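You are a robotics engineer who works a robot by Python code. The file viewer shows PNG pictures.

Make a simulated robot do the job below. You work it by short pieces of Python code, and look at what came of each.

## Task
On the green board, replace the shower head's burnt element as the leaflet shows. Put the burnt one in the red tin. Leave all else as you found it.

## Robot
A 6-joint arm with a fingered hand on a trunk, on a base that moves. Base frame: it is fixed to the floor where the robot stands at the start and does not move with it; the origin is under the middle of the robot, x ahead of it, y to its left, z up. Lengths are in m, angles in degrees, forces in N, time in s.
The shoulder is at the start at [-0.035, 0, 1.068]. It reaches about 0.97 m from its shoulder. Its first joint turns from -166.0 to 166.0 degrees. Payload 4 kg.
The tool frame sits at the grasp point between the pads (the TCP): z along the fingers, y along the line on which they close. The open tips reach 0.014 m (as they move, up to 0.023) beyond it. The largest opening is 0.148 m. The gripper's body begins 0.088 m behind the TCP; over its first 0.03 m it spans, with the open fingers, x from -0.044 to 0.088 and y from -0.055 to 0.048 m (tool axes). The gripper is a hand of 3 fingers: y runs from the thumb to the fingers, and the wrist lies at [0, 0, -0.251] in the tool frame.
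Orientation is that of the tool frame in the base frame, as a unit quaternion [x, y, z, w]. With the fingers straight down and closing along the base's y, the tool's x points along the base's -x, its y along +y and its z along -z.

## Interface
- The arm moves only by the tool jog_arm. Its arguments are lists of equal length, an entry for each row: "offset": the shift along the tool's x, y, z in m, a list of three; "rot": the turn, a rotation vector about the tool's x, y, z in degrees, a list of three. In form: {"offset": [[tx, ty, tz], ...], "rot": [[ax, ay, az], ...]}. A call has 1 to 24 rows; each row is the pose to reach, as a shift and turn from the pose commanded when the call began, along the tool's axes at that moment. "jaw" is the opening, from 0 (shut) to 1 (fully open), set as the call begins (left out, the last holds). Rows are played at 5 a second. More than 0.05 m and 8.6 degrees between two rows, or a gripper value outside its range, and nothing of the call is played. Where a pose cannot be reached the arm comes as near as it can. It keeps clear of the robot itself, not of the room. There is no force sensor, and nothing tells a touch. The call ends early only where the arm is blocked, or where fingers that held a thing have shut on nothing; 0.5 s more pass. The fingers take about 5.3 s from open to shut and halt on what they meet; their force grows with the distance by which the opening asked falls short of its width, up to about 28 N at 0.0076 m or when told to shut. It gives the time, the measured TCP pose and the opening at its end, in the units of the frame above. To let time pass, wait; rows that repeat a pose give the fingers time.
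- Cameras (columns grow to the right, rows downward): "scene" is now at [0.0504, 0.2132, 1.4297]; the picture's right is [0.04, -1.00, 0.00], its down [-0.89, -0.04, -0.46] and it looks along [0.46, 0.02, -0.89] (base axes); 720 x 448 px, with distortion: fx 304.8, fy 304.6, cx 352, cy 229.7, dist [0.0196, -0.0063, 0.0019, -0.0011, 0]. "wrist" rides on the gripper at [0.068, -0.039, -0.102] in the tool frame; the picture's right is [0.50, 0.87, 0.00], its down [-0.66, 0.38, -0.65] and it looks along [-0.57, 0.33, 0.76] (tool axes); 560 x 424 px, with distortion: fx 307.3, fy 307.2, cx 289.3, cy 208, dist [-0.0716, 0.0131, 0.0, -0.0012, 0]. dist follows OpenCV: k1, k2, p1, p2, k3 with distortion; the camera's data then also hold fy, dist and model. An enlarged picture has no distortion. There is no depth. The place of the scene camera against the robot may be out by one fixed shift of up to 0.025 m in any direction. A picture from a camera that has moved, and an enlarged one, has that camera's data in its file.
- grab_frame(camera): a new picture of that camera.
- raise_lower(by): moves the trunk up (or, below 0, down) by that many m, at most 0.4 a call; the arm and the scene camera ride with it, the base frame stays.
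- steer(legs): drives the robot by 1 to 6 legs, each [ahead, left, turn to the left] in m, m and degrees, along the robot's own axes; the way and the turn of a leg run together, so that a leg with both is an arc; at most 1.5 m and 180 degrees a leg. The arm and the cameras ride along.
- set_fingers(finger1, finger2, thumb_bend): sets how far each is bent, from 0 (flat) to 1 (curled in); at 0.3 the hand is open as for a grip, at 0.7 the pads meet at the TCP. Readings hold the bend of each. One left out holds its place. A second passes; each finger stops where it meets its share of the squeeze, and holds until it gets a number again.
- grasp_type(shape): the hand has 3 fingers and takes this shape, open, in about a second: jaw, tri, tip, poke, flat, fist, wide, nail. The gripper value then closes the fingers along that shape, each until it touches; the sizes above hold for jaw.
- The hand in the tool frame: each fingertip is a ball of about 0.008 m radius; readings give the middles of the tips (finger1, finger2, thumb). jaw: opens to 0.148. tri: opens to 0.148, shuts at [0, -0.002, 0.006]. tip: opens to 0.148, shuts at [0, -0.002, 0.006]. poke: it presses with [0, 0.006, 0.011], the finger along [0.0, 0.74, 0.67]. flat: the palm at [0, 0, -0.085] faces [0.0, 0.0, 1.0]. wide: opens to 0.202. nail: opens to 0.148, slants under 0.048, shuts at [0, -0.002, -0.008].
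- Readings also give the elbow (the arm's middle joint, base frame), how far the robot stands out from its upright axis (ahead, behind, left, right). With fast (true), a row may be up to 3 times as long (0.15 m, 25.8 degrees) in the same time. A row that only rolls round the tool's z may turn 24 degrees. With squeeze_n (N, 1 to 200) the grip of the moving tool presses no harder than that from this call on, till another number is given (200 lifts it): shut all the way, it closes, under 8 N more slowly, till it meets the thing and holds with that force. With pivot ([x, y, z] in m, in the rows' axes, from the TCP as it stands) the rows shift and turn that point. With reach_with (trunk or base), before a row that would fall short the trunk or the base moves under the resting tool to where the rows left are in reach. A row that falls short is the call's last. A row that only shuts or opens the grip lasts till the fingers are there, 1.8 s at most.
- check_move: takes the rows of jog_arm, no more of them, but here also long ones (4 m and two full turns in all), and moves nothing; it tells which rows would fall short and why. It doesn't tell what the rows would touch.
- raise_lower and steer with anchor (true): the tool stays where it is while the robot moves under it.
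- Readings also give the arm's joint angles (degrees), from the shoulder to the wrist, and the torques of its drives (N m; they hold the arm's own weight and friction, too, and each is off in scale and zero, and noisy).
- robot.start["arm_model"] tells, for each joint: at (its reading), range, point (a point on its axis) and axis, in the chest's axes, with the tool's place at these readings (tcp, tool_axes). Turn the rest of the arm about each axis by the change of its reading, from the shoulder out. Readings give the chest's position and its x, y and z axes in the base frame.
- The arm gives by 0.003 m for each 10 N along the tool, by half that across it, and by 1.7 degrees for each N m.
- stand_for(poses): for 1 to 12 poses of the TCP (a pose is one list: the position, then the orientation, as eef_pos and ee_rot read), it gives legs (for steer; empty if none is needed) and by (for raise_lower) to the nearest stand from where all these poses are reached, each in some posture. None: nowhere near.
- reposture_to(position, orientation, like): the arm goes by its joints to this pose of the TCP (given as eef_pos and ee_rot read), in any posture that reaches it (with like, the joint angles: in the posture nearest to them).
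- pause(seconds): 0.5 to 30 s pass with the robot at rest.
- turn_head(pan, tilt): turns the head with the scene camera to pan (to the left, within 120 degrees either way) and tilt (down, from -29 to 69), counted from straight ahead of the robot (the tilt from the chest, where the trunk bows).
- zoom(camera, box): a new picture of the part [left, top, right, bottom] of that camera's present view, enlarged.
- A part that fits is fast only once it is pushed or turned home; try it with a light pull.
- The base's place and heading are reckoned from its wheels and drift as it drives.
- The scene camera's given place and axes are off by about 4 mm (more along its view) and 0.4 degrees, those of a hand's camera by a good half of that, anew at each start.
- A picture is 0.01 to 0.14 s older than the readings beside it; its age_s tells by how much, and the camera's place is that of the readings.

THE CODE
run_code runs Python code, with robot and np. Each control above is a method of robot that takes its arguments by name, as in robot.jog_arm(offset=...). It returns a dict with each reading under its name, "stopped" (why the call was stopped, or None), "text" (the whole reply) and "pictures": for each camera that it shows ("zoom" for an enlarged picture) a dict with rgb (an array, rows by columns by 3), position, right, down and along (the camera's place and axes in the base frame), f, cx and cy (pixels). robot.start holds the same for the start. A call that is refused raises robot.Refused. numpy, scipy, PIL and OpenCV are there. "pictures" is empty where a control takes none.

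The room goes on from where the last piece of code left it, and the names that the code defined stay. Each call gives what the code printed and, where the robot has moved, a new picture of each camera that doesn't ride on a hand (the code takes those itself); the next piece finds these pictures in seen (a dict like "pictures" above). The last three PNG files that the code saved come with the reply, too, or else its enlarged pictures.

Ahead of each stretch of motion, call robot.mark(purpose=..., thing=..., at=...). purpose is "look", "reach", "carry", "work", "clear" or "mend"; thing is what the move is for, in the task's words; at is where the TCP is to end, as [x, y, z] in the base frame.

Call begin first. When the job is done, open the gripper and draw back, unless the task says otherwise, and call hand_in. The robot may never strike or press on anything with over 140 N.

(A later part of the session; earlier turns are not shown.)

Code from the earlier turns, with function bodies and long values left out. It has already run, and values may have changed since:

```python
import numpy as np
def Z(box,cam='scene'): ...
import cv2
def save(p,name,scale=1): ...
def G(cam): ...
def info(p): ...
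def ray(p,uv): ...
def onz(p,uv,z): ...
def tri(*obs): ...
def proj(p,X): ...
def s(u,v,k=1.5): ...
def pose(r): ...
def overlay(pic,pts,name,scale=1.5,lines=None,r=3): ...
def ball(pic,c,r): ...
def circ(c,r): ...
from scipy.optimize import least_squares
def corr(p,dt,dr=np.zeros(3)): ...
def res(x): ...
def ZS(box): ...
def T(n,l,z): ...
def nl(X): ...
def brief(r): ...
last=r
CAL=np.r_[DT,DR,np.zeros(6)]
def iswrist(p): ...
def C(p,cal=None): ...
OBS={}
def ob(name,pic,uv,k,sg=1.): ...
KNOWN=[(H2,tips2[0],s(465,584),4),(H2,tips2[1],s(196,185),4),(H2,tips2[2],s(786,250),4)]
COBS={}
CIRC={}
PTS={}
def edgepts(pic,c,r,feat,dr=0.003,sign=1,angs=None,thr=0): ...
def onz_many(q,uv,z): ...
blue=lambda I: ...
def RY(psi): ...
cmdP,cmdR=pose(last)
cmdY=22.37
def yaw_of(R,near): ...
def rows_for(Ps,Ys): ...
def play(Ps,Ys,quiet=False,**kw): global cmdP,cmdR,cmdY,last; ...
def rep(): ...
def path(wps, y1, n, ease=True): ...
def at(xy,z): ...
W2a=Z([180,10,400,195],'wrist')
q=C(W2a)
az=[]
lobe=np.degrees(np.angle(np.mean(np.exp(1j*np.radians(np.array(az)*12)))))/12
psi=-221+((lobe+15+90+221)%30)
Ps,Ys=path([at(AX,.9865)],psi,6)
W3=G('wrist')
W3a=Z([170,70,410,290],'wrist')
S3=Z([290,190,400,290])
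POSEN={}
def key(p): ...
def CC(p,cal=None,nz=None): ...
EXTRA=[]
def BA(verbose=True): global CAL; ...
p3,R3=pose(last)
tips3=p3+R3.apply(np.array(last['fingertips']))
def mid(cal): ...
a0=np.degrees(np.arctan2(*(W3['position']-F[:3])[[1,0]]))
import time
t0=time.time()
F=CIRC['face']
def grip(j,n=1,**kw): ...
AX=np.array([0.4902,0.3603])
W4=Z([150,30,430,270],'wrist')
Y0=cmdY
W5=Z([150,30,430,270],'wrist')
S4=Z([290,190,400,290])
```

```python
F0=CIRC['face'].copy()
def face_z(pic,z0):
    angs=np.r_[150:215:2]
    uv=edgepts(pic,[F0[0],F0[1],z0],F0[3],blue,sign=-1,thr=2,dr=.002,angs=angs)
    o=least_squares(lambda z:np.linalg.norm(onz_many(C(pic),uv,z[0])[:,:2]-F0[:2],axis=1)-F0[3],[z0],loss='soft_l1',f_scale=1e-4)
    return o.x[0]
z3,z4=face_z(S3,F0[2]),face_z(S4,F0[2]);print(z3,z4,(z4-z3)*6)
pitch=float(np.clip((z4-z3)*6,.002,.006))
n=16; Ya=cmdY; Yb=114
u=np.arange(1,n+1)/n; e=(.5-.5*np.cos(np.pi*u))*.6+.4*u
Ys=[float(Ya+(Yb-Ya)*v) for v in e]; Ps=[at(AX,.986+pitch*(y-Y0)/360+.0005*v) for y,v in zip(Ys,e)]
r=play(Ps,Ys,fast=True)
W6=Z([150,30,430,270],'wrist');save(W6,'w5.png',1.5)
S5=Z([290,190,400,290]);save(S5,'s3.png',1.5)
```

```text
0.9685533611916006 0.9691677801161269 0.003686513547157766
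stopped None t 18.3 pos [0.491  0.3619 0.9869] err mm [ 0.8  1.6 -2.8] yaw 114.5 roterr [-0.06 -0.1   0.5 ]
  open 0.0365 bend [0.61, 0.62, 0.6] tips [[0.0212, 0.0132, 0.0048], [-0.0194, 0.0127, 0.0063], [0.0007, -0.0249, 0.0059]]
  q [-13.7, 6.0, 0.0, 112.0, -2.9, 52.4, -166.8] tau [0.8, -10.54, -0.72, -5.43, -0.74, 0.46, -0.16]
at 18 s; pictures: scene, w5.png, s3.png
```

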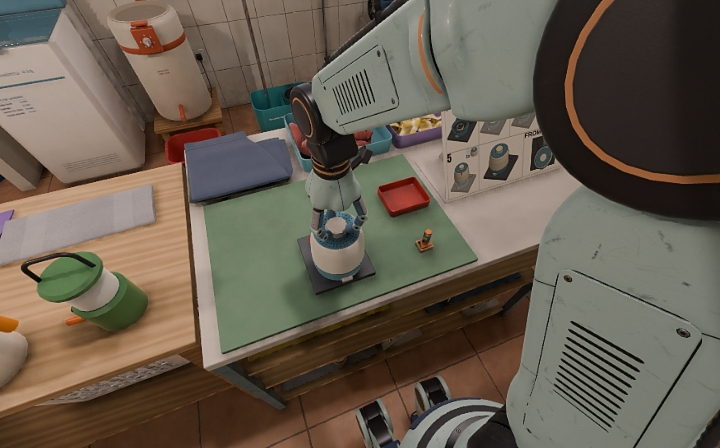

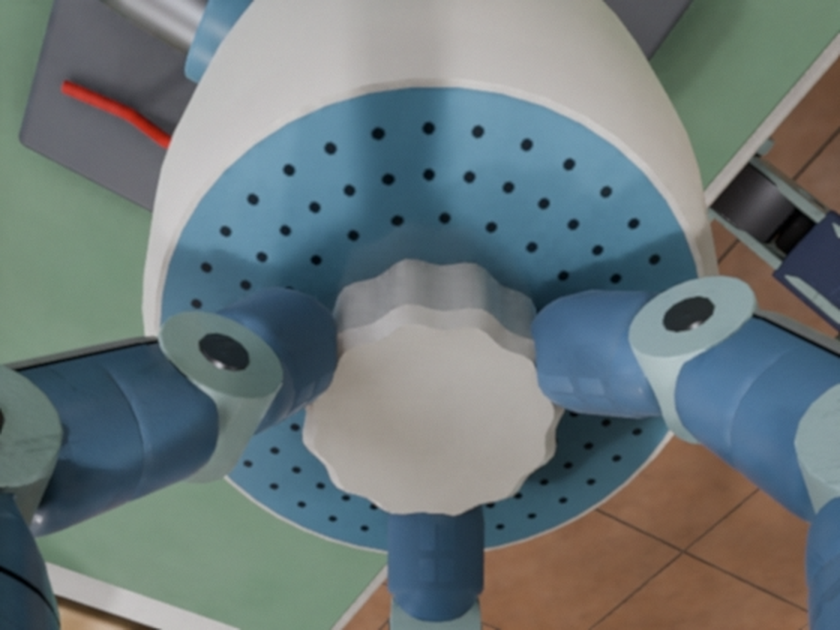

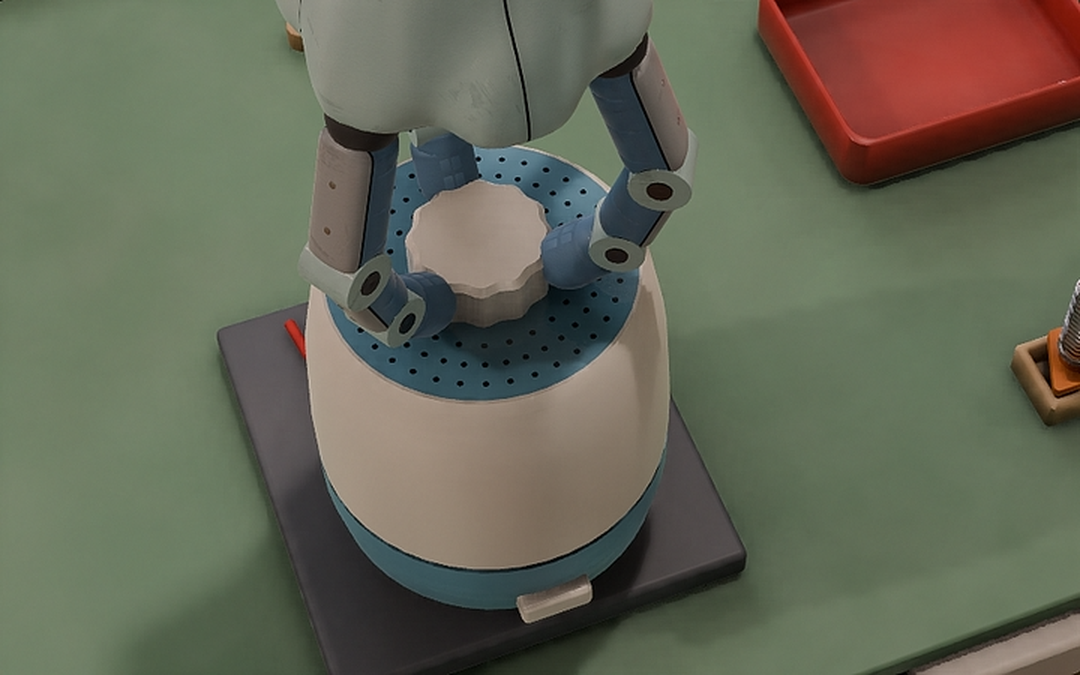

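```python
z5=face_z(S5,F0[2]+.003);print(z5-z3)
r=play([cmdP+[0,0,.0025]],[cmdY])
S6=Z([290,190,400,290]);print(face_z(S6,F0[2]+.004)-z3)
```

```text
0.0026831902765191984
stopped None t 18.6 pos [0.491  0.3617 0.9871] err mm [ 0.8  1.4 -5.1] yaw 114.1 roterr [0.03 0.25 0.08]
  open 0.0365 bend [0.61, 0.61, 0.6] tips [[0.0212, 0.0132, 0.0048], [-0.0194, 0.0127, 0.0063], [0.0006, -0.0259, 0.0049]]
  q [-13.6, 6.0, 0.0, 112.0, -2.7, 52.6, -166.8] tau [1.64, -12.46, -0.97, -5.75, -1.2, 0.8, -0.1]
0.002713270004510382
at 19 s; pictures: scene, 050_zoom.png
```

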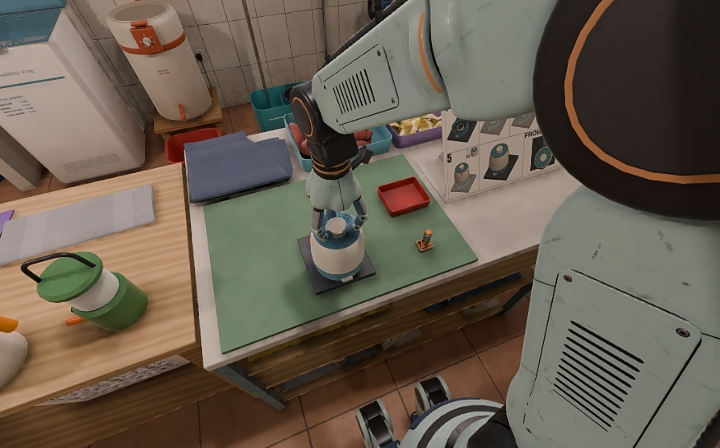

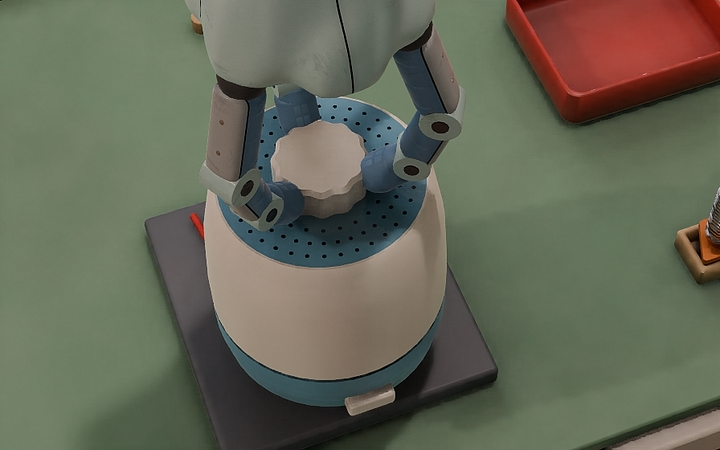

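```python
def roll(y1,z1,n,xy=None,**kw):
    u=np.arange(1,n+1)/n; e=(.5-.5*np.cos(np.pi*u))*.4+.6*u
    P1=at(AX if xy is None else xy,z1)
    return play([cmdP+(P1-cmdP)*v for v in e],[float(cmdY+(y1-cmdY)*v) for v in e],**kw)
AX=np.array([0.4903,0.3605])
robot.mark(purpose='work',thing='shower head cover',at=at(AX,.992).tolist())
r=play([at(AX,.9886)]*3,[cmdY]*3,jaw=.056/.148)
r=roll(-215.7,.9886,18)
r=grip(0)
Y1=cmdY; turned=313.7
r=roll(Y1+150,.9886+.003*150/360+.002,9,fast=True)
S7=Z([290,190,400,290]);save(S7,'s3.png',1.5);print(face_z(S7,F0[2]+.004)-z3,'expected',.003*(turned+150)/360)
W7=Z([150,30,430,270],'wrist');save(W7,'w5.png',1.5)
```

```text
stopped None t 19.7 pos [0.491  0.3614 0.9873] err mm [ 0.7  0.9 -1.3] yaw 114.0 roterr [-0.   -0.   -0.01]
  open 0.0574 bend [0.55, 0.55, 0.54] tips [[0.0303, 0.0179, 0.0057], [-0.0306, 0.0188, 0.0064], [-0.0002, -0.0358, 0.0059]]
  q [-13.7, 6.0, 0.0, 112.0, -2.9, 52.4, -166.3] tau [-0.33, -9.26, -0.74, -4.52, -0.12, 0.06, 0.02]
stopped None t 23.7 pos [0.4913 0.3605 0.9879] err mm [ 1.   0.  -0.7] yaw -215.7 roterr [ 0.11 -0.04 -0.05]
  open 0.0569 bend [0.55, 0.55, 0.54] tips [[0.0303, 0.0179, 0.0057], [-0.0306, 0.0188, 0.0064], [-0.0002, -0.0358, 0.0059]]
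  q [-13.7, 6.0, 0.0, 111.9, -2.9, 52.5, 163.3] tau [-0.12, -9.07, -0.44, -4.88, -0.01, 0.16, -0.15]
stopped None t 25.2 pos [0.4906 0.3608 0.9869] err mm [ 0.3  0.3 -1.7] yaw -215.6 roterr [ 0.11 -0.04  0.06]
  open 0.0362 bend [0.61, 0.61, 0.6] tips [[0.0209, 0.0127, 0.005], [-0.0216, 0.0134, 0.0059], [0.0001, -0.0261, 0.0065]]
  q [-13.6, 6.0, 0.0, 112.0, -2.9, 52.4, 163.1] tau [0.04, -9.86, -0.57, -5.08, -0.24, 0.03, -0.11]
stopped None t 27.4 pos [0.4913 0.3606 0.9904] err mm [ 1.   0.1 -1.5] yaw -65.7 roterr [ 0.13 -0.22  0.04]
  open 0.0364 bend [0.61, 0.61, 0.6] tips [[0.0218, 0.0132, 0.0052], [-0.0213, 0.0128, 0.0061], [0.0002, -0.0249, 0.0043]]
  q [-13.7, 6.0, 0.0, 111.8, -3.1, 52.6, 13.5] tau [0.45, -11.34, -0.74, -6.52, -0.39, -0.4, -0.12]
0.003838605529612238 expected 0.003864166666666667
at 27 s; pictures: scene, s3.png, w5.png
```

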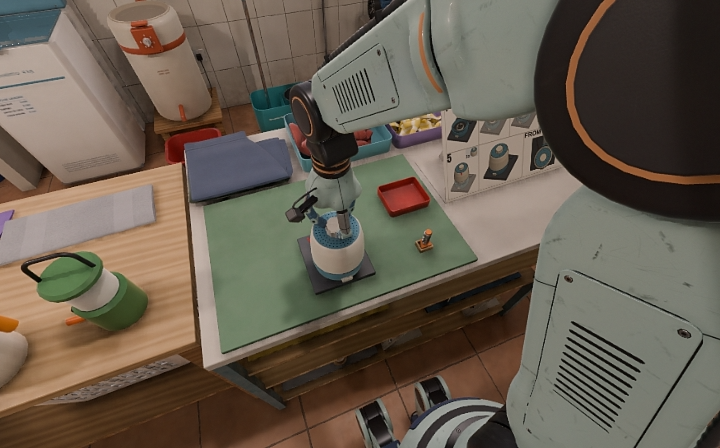

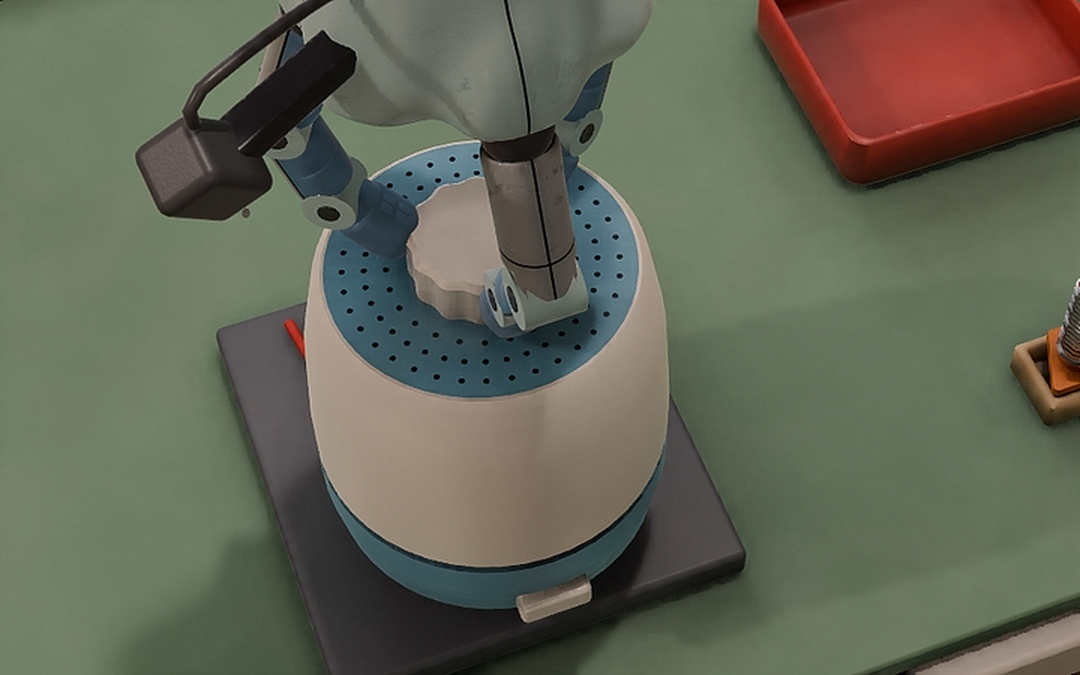

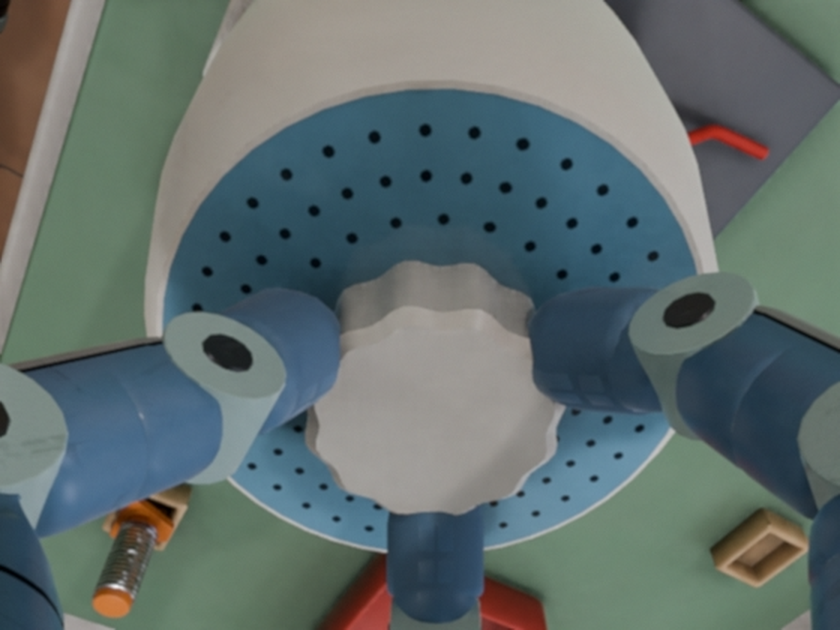

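```python
r=roll(Y1+330,.9886+.003*330/360+.003,11,fast=True)
S8=Z([290,190,400,290]);save(S8,'s3.png',1.5);print(face_z(S8,F0[2]+.006)-z3,'expected',.003*(turned+330)/360)
W8=Z([150,30,430,270],'wrist');save(W8,'w5.png',1.5)
```

```text
stopped None t 30.1 pos [0.4909 0.3614 0.9895] err mm [ 0.6  0.9 -4.9] yaw 114.5 roterr [ 0.1  -0.06  0.2 ]
  open 0.0365 bend [0.61, 0.61, 0.6] tips [[0.0209, 0.0121, 0.0044], [-0.0213, 0.0128, 0.0061], [0.0002, -0.0249, 0.0043]]
  q [-13.6, 5.8, 0.0, 111.8, -2.7, 52.9, -167.3] tau [0.85, -11.28, -0.64, -6.23, -0.74, 0.43, -0.17]
0.005502123383437807 expected 0.005364166666666667
at 30 s; pictures: scene, s3.png, w5.png
```

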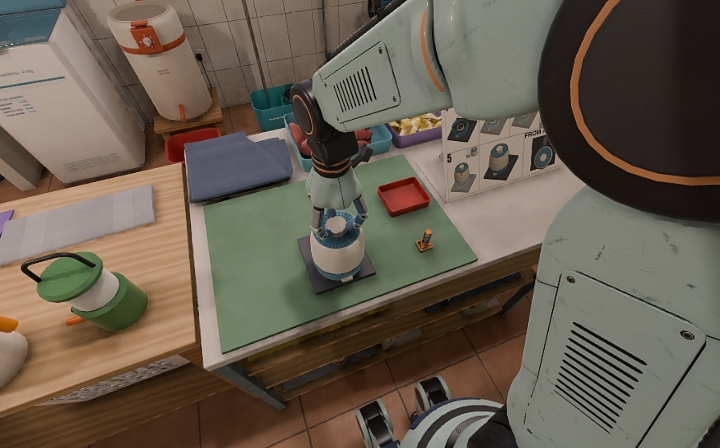

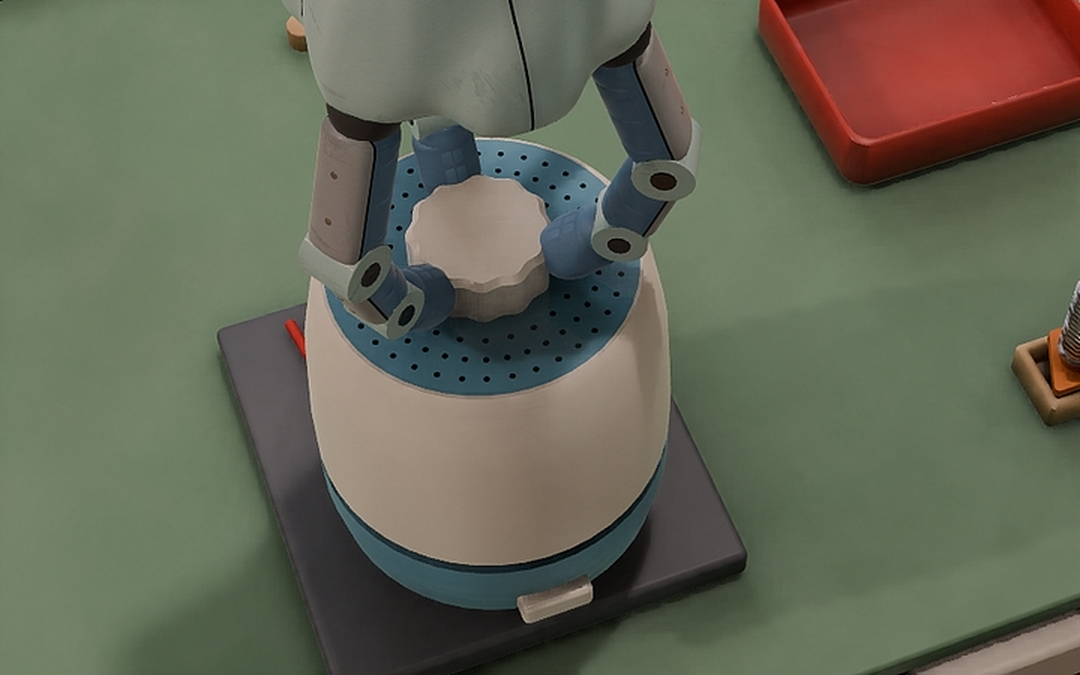

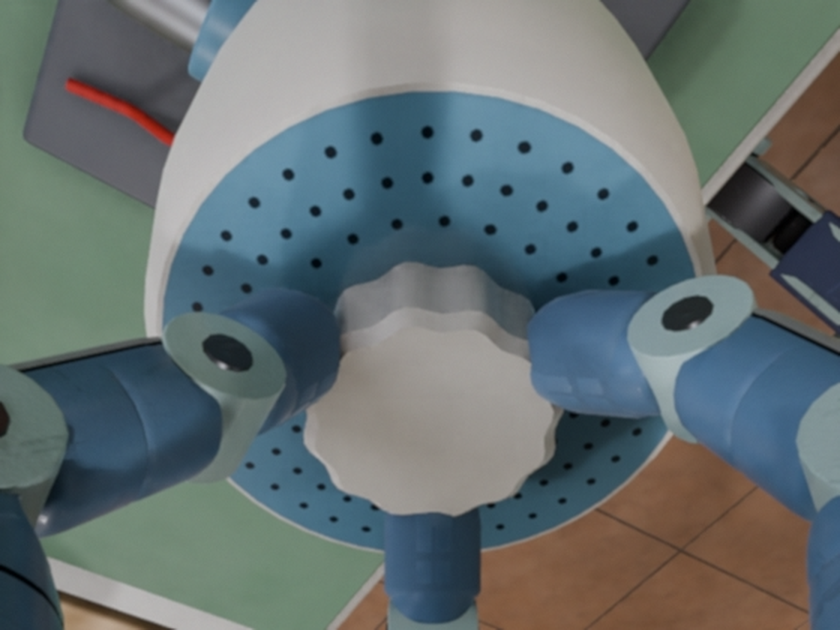

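```python
turned+=330
zc=.986+.003*turned/360
r=play([at(AX,zc)]*3,[cmdY]*3,jaw=.056/.148,quiet=True)
r=roll(-215.7,zc,18,quiet=True)
r=grip(0)
Y1=cmdY
r=roll(Y1+120,zc+.001+.0035,8,fast=True)
S7=Z([290,190,400,290]);save(S7,'s3.png',1.5);print(face_z(S7,F0[2]+.008)-z3,'expected',.003*(turned+120)/360)
W9=Z([150,30,430,270],'wrist');save(W9,'w5.png',1.5)
```

```text
stopped None t 37.0 pos [0.4915 0.3607 0.99  ] err mm [ 1.2  0.2 -1.4] yaw -215.5 roterr [0.14 0.07 0.17]
  open 0.0377 bend [0.61, 0.61, 0.6] tips [[0.0208, 0.0124, 0.0048], [-0.0218, 0.0123, 0.006], [0.0003, -0.025, 0.005]]
  q [-13.6, 5.9, 0.0, 111.6, -2.8, 52.9, 163.0] tau [-0.18, -9.53, -0.39, -4.2, -0.12, 0.3, -0.15]
stopped None t 39.0 pos [0.4918 0.3606 0.9952] err mm [ 1.5  0.1 -0.7] yaw -95.7 roterr [0.25 0.07 0.02]
  open 0.0377 bend [0.61, 0.61, 0.6] tips [[0.0208, 0.0124, 0.0048], [-0.0216, 0.0144, 0.0046], [-0.0003, -0.0243, 0.0046]]
  q [-13.5, 5.5, 0.0, 111.4, -2.6, 53.5, 42.8] tau [0.08, -8.83, -0.62, -4.7, -0.01, 0.01, -0.05]
0.010983790434915264 expected 0.006364166666666667
at 39 s; pictures: scene, s3.png, w5.png
```

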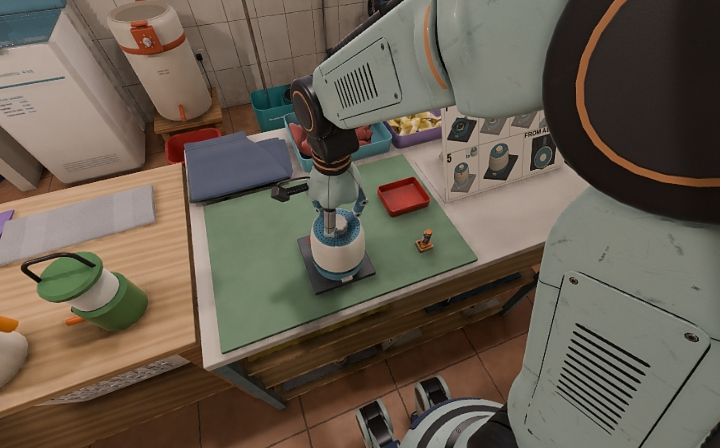

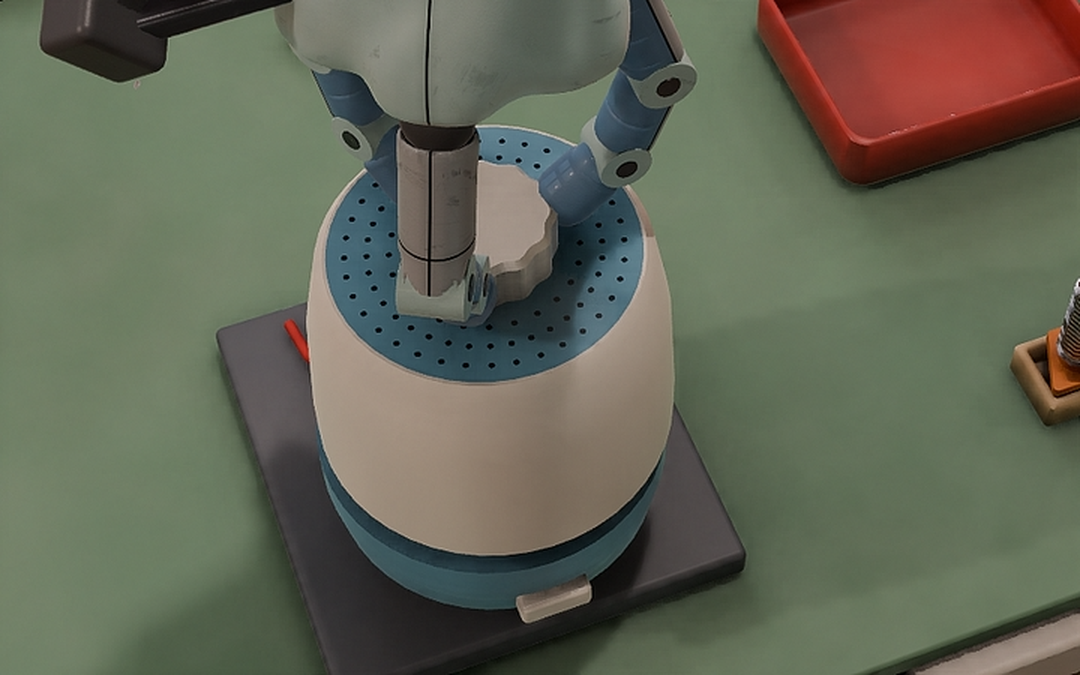

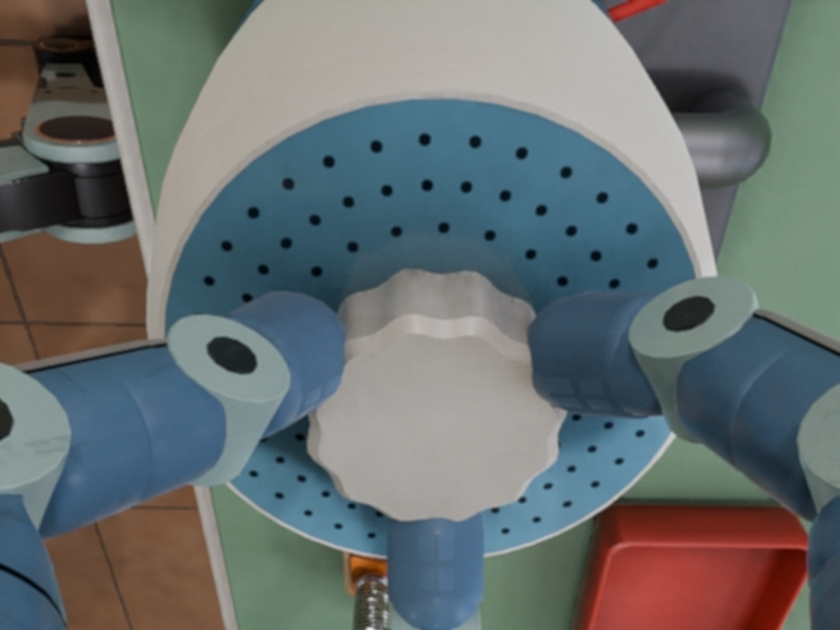

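```python
def route(wps,y1=None,v=.16,rad=.03,yspan=(0,1),nmin=2,endslow=1.0):
    Pn=[cmdP]+[np.array(w,float) for w in wps]; pts=[Pn[0]]
    for i in range(1,len(Pn)-1):
        a,b,c_=Pn[i-1],Pn[i],Pn[i+1]; la,lc=np.linalg.norm(b-a),np.linalg.norm(c_-b)
        rr=rad[i-1] if hasattr(rad,'__len__') else rad
        ra=min(rr,la*(1 if i==1 else .5)); rc=min(rr,lc*(1 if i==len(Pn)-2 else .5))
        A=b+(a-b)/la*ra;B=b+(c_-b)/lc*rc
        pts+=[(1-t)**2*A+2*t*(1-t)*b+t*t*B for t in np.linspace(0,1,20)]
    pts.append(Pn[-1]);B=np.array(pts)
    d=np.r_[0,np.cumsum(np.linalg.norm(np.diff(B,axis=0),axis=1))]
    y1=cmdY if y1 is None else y1
    n=int(max(nmin,np.ceil(d[-1]/v*5)+1,np.ceil(abs(y1-cmdY)/8.3/(yspan[1]-yspan[0]))));n=min(n,24)
    u=np.arange(1,n+1)/n;e=(.5-.5*np.cos(np.pi*u))*.85+.15*u
    Ps=np.stack([np.interp(e*d[-1],d,B[:,k]) for k in range(3)],1)
    ey=np.clip((u-yspan[0])/(yspan[1]-yspan[0]),0,1)
    return list(Ps),[float(x) for x in cmdY+(y1-cmdY)*ey]
COV=T(.63,.315,0)[:2]
robot.mark(purpose='carry',thing='shower head cover',at=at(COV,.9155).tolist())
Ps,Ys=route([at(AX,1.095),at(COV,1.095),at(COV,.928)],v=.12,rad=[.035,.06])
r=play(Ps,Ys)
S9=Z([195,185,395,310]);save(S9,'s3.png',1.5)
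S9b=Z([305,220,375,290]);save(S9b,'s4.png',1.5)
W10=G('wrist');save(W10,'w5.png',1.5)
```

```text
stopped None t 43.2 pos [0.4537 0.5398 0.9259] err mm [-1.3  2.1 -2.1] yaw -96.0 roterr [ 0.   0.  -0.3]
  open 0.0379 bend [0.62, 0.61, 0.6] tips [[0.0208, 0.0124, 0.0048], [-0.0225, 0.0133, 0.0053], [-0.0003, -0.0243, 0.0046]]
  q [-32.3, 24.8, 0.0, 95.0, -6.7, 52.0, 64.2] tau [-0.95, -13.57, -0.65, -4.72, -0.01, 0.08, -0.09]
at 43 s; pictures: scene, s3.png, s4.png, w5.png
```

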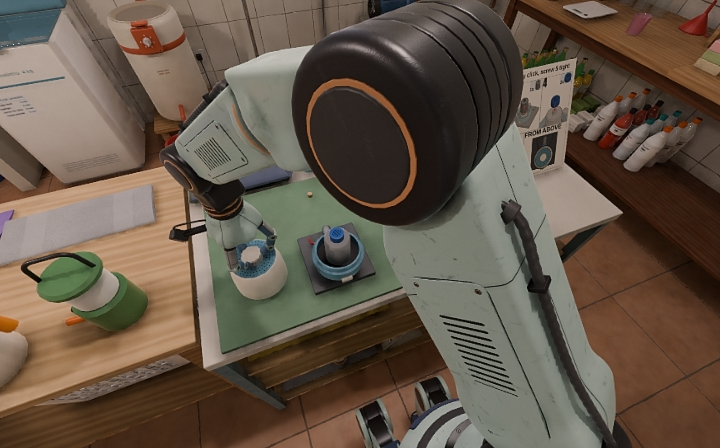

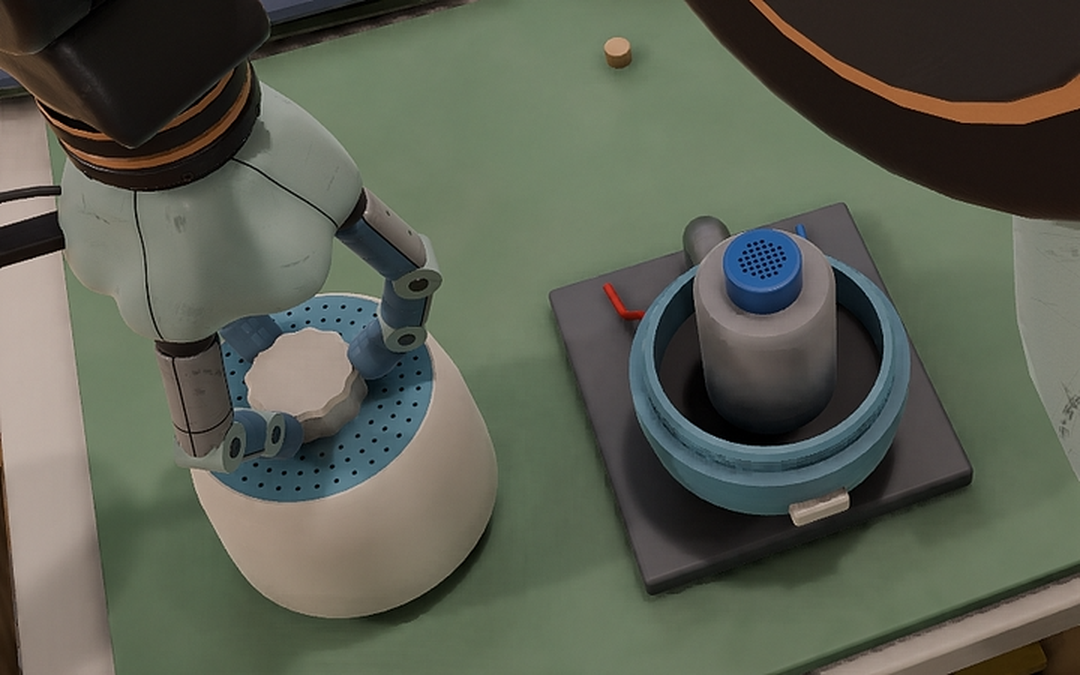

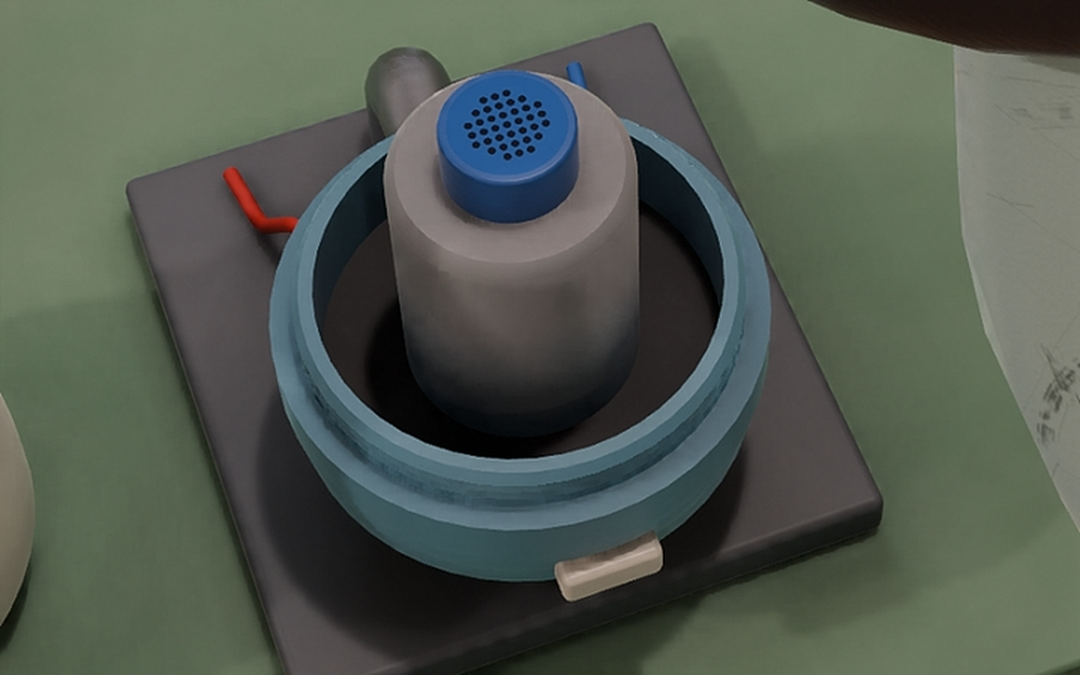

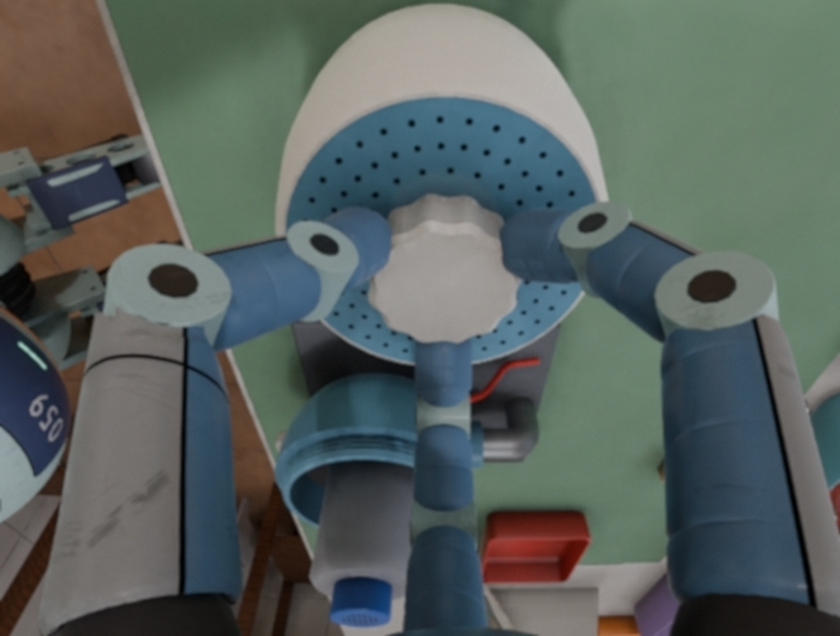

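```python
W10a=Z([170,225,410,424],'wrist');save(W10a,'w5.png',2)
r=play([at(COV,z) for z in (.923,.919,.917,.916)],[cmdY]*4)
S10=Z([195,185,395,310]);save(S10,'s3.png',1.5)
```

```text
stopped None t 44.1 pos [0.4562 0.5379 0.9143] err mm [ 1.2  0.2 -1.7] yaw -96.0 roterr [ 0.   0.  -0.3]
  open 0.0379 bend [0.62, 0.61, 0.6] tips [[0.0208, 0.0124, 0.0048], [-0.0225, 0.0133, 0.0053], [-0.0003, -0.0243, 0.0046]]
  q [-32.0, 25.9, 0.0, 95.2, -6.8, 50.7, 64.1] tau [-1.02, -13.45, -0.38, -4.44, -0.13, 0.0, 0.0]
at 44 s; pictures: scene, w5.png, s3.png
```

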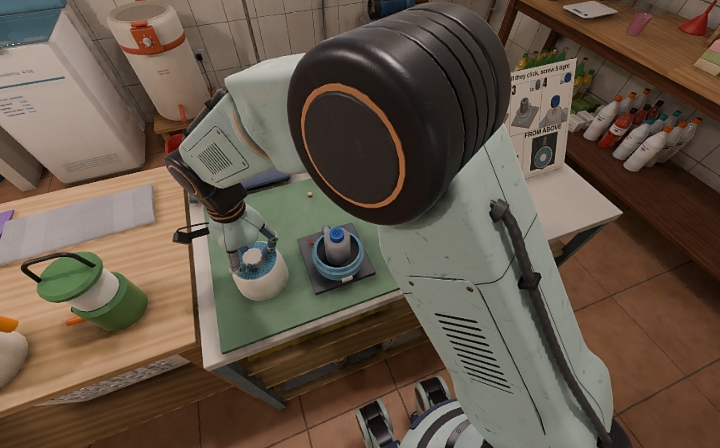

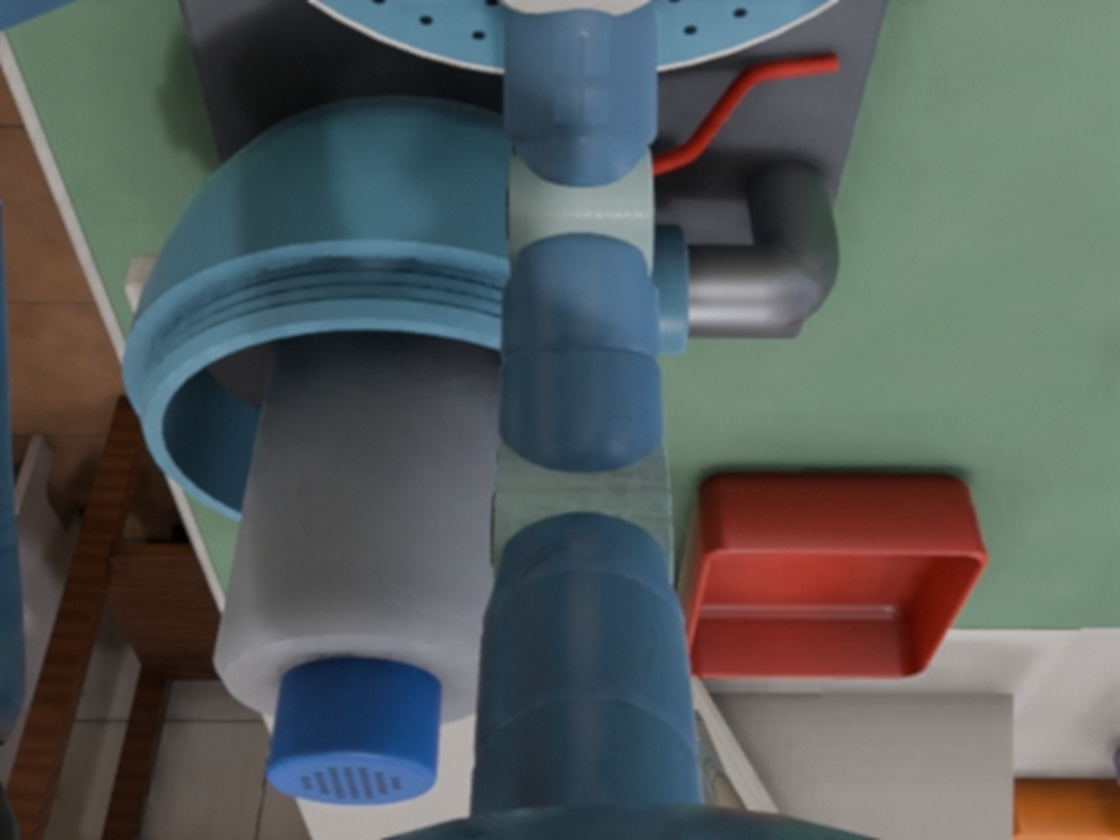

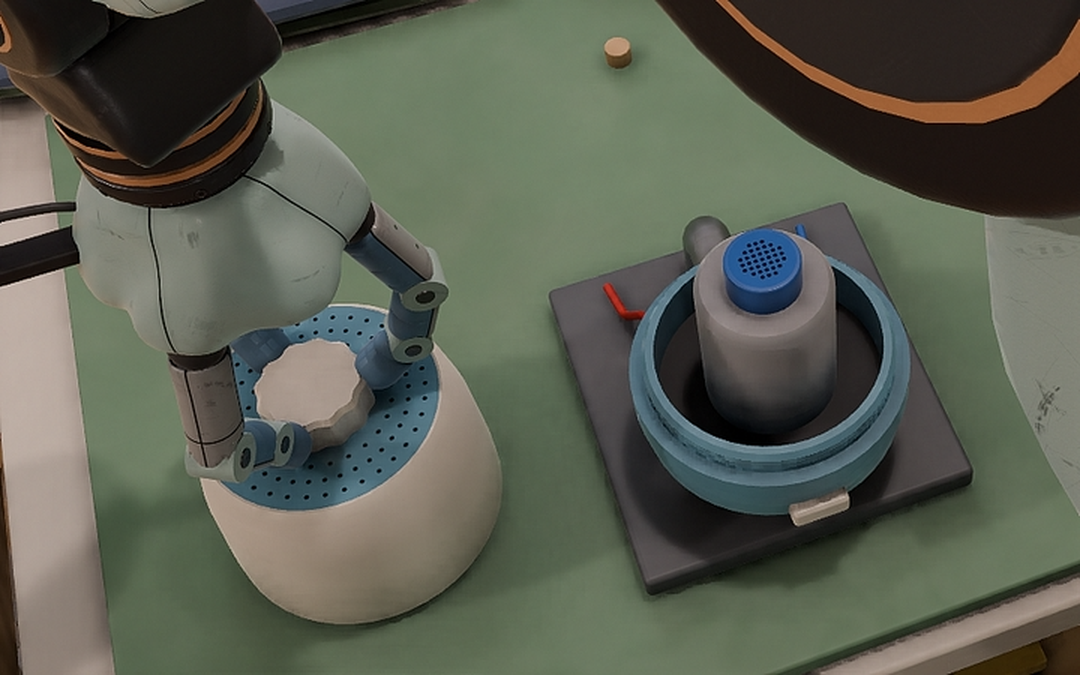

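```python
r=play([at(COV,.914)],[cmdY])
def on_axis(pic,uv,xy=None):
    xy=CIRC['face'][:2] if xy is None else xy
    o,d=ray(CC(pic),uv); t=((xy-o[:2])@d[:2])/(d[:2]@d[:2]); X=o+t*d; return X[2],(X[:2]-xy)*1000
print('cap top',on_axis(S9b,s(507,125)),on_axis(W10a,s(351,782,2)),tri((C(S9b),s(507,125)),(C(W10a),s(351,782,2))))
ob('captop',S9b,(507,125),1.5,1.);ob('captop',W10a,(351,782),2,1)
ob('redend',S9b,(230,171),1.5,2);ob('redend',W10a,(837,64),2,1.5)
ob('tinFL',W10a,(982,555),2,2);ob('tinNL',W10a,(708,553),2,2);ob('tinFR',W10a,(918,673),2,2)
BA()
def fit_axis_circle(pic,uv,z0,r0,xy=None):
    xy=CIRC['face'][:2] if xy is None else xy
    uv=np.array(uv);o=least_squares(lambda x:np.linalg.norm(onz_many(CC(pic),uv,x[0])[:,:2]-xy,axis=1)-x[1],[z0,r0]);return o.x,np.round(o.fun*1000,1)
print('cap top rim',fit_axis_circle(S9b,[s(*x) for x in [(437,128),(578,128),(507,70),(507,188)]],.96,.015))
print('cap bottom',onz(C(S9b),s(510,222),.945)[:2]-CIRC['face'][:2])
print('sleeve top',fit_axis_circle(S9b,[s(*x) for x in [(393,168),(626,168),(510,263),(430,236),(590,236)]],.945,.025))
print('rim inner',fit_axis_circle(S9b,[s(*x) for x in [(313,290),(724,270),(520,458),(380,413),(660,412),(385,155),(640,145)]],.9,.045))
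```

```text
stopped None t 44.7 pos [0.4565 0.5378 0.9115] err mm [ 1.5  0.1 -2.5] yaw -96.0 roterr [ 0.08 -0.08 -0.3 ]
  open 0.0379 bend [0.62, 0.61, 0.6] tips [[0.0208, 0.0124, 0.0048], [-0.0225, 0.0133, 0.0053], [-0.0003, -0.0243, 0.0046]]
  q [-31.8, 26.1, 0.0, 95.4, -6.7, 50.2, 63.9] tau [-1.14, -13.22, -0.62, -4.48, -0.06, 0.06, -0.1]
cap top (np.float64(0.9592020890121925), array([ 0.0313, -0.2403])) (np.float64(0.9574767152142695), array([-0.5745, -0.1655])) (array([0.4912, 0.3596, 0.9579]), [0.0007428953960698847, 0.0007428953960701416])
CAL [-0.0185 -0.0019  0.0219 -0.0034 -0.0019 -0.0008 -0.0031 -0.0009  0.0032  0.0007  0.0027 -0.0016]
peg [0.7199 0.4587 0.823 ] [ 0.   0.1 -0.   0.1]
tinNL [0.6487 0.2282 0.8427] [1.4 0.5 0.4 0.3 0.9 0.1]
tinFL [0.7334 0.2661 0.8435] [-0.2  0.5 -0.3  0.2 -0.1  0.2]
tinFR [0.7795 0.1627 0.8427] [-0.6 -0.2 -0.2 -0.2 -0.3  0. ]
tinNR [0.6957 0.1258 0.8412] [-0. -0. -0. -0.]
bFR [0.9111 0.1853 0.8153] [ 0.1  0.2 -0.   0.1]
frFL [0.7612 0.3974 0.8276] [ 0.1  0.2 -0.   0.1]
frFR [0.7745 0.3664 0.8283] [-0.1 -0.3  0.1 -0.2]
plNR [0.4762 0.2735 0.8273] [1.  0.6 0.1 0.7]
knob [0.4901 0.3596 0.9848] [ 0.  0. -0.  0.]
eltop [0.56   0.1512 0.8789] [-0.4  0.1 -0.1 -0.4  0.3  0.1]
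captop [0.4913 0.3598 0.9579] [0.  0.2 0.2 0.1]
redend [0.5642 0.4432 0.8295] [-0. -0. -0. -0.]
face [0.4907 0.3599 0.9684 0.0466] [0.04 0.04 0.1  0.44]
seam [0.4903 0.3596 0.887  0.0573] [0.28 0.54]
[-0.8 -0.1 -0.  -0.1 -1.1  0.2] [array([-0.9733, -2.9984])]
(np.float64(0.4216), np.float64(0.6089), np.float64(1.0273)) [ 0.2  0.   0.1 -0.2  0.2 -0.1]
(np.float64(0.5064), np.float64(0.1444), np.float64(1.2104)) [-0.5  0.4 -0.  -0.   0.4 -0. ]
(np.float64(0.5589), np.float64(0.3966), np.float64(1.1419)) [-0.1 -0.8  0.3 -0.2  0.3  0.1]
(np.float64(0.5682), np.float64(0.3718), np.float64(1.0883)) [ 0.4  0.5 -0.8  0.5 -0.2 -0.1]
cap top rim (array([0.9577, 0.0151]), array([-0.5,  0.1,  0.2,  0.2]))
cap bottom [-0.0152 -0.0014]
sleeve top (array([0.9441, 0.0249]), array([-0.1,  0.2,  0.1, -0.6,  0.5]))
rim inner (array([0.8986, 0.0465]), array([-0.3,  0.6, -0.3, -0.9,  1. ,  0.2, -0.3]))
at 45 s; pictures: scene
```

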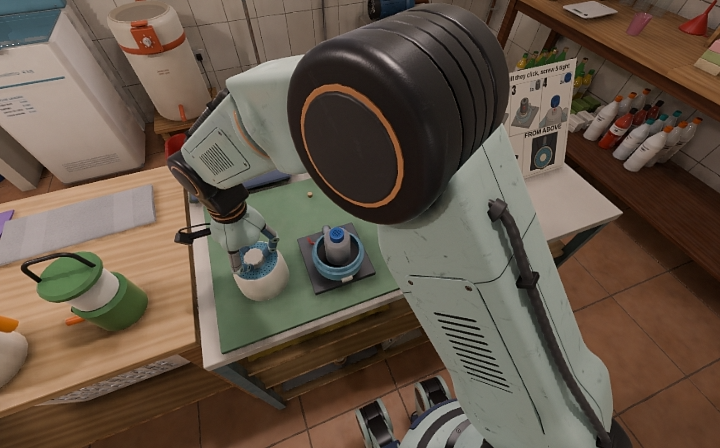

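```python
Sa_=Z([225,235,305,305])
r=play([at(COV,.912)],[cmdY])
Sb_=Z([225,235,305,305])
def shift(a,b,box):
    x0,y0,x1,y1=box;A=cv2.cvtColor(a['rgb'].astype(np.uint8),cv2.COLOR_RGB2GRAY).astype(np.float32);B=cv2.cvtColor(b['rgb'].astype(np.uint8),cv2.COLOR_RGB2GRAY).astype(np.float32)
    w=cv2.createHanningWindow((x1-x0,y1-y0),cv2.CV_32F);return cv2.phaseCorrelate(A[y0:y1,x0:x1].copy(),B[y0:y1,x0:x1].copy(),w)
print(shift(Sa_,Sb_,(330,150,470,280)))
```

```text
stopped None t 45.2 pos [0.4548 0.5369 0.911 ] err mm [-0.2 -0.8 -1. ] yaw -96.0 roterr [ 0.08 -0.08 -0.3 ]
  open 0.0378 bend [0.62, 0.61, 0.6] tips [[0.0208, 0.0124, 0.0048], [-0.0225, 0.0133, 0.0053], [-0.0003, -0.0243, 0.0046]]
  q [-31.9, 26.1, 0.0, 95.6, -6.8, 50.0, 64.1] tau [-1.47, -12.96, -0.46, -4.13, -0.11, 0.03, -0.06]
((0.2504831690764746, 4.220710506236017), 0.8593719940617252)
at 45 s; pictures: scene, 081_zoom.png, 083_zoom.png
```

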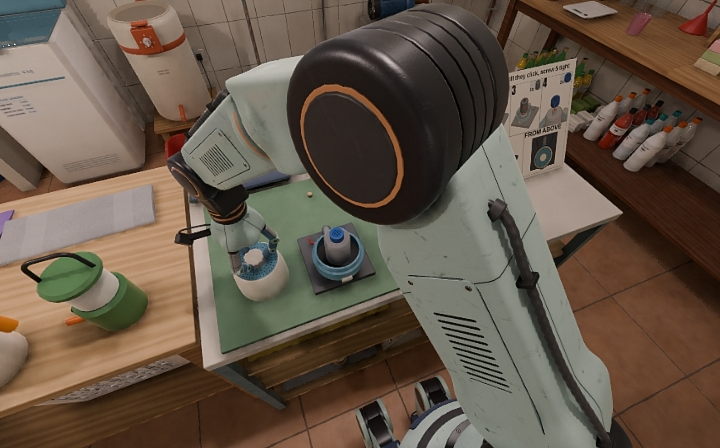

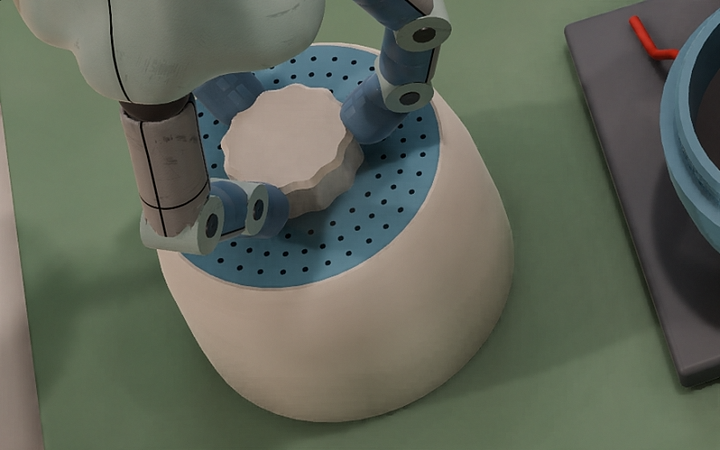

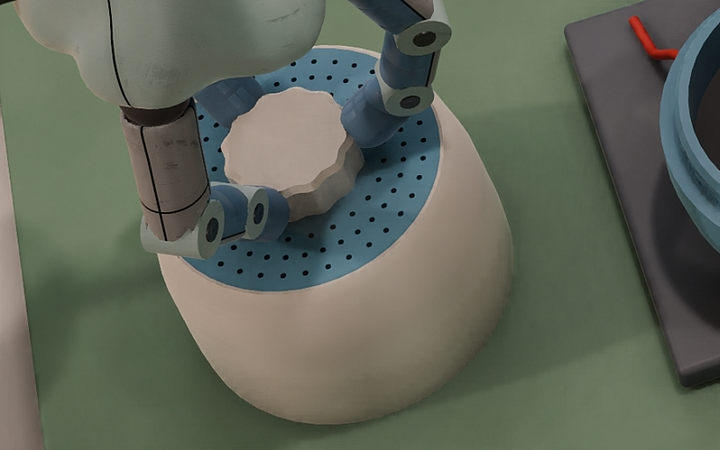

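```python
robot.mark(purpose='clear',thing='shower head cover',at=at(COV,1.0).tolist())
r=play([at(COV,.9115)]*3,[cmdY]*3,jaw=.056/.148)
Sc_=Z([225,235,305,305]);print(shift(Sb_,Sc_,(250,225,390,290)))
COVY=cmdY
robot.mark(purpose='reach',thing='blue cap',at=at(AX,.9605).tolist())
Ps,Ys=route([at(COV,1.01),at(AX,1.01),at(AX,.9605)],-135,v=.14,rad=[.06,.035],yspan=(.2,.9))
r=play(Ps,Ys)
time.sleep(.5)
S11=Z([295,200,385,290]);save(S11,'s3.png',1.5)
W11=Z([150,30,430,270],'wrist');save(W11,'w5.png',1.5)
```

```text
stopped None t 46.6 pos [0.4546 0.5373 0.9093] err mm [-0.4 -0.4 -2.2] yaw -96.0 roterr [-0.08 -0.08 -0.3 ]
  open 0.0547 bend [0.55, 0.55, 0.55] tips [[0.0326, 0.0182, 0.006], [-0.0314, 0.018, 0.0061], [0.0001, -0.0352, 0.006]]
  q [-31.9, 26.2, 0.0, 95.6, -6.8, 50.0, 64.0] tau [-1.08, -12.76, -0.69, -4.47, -0.05, 0.1, -0.12]
((0.021233271566401868, -0.004084972246182872), 0.8342048572721305)
stopped None t 49.4 pos [0.491  0.3616 0.958 ] err mm [ 0.7  1.1 -2.5] yaw -135.2 roterr [-0.13  0.32 -0.23]
  open 0.0546 bend [0.55, 0.55, 0.55] tips [[0.0326, 0.0182, 0.006], [-0.0314, 0.018, 0.0061], [0.0001, -0.0352, 0.006]]
  q [-13.7, 8.7, 0.0, 113.7, -3.1, 48.3, 83.0] tau [-0.56, -9.88, -0.42, -4.38, -0.16, 0.06, -0.14]
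at 49 s; pictures: scene, s3.png, w5.png
```

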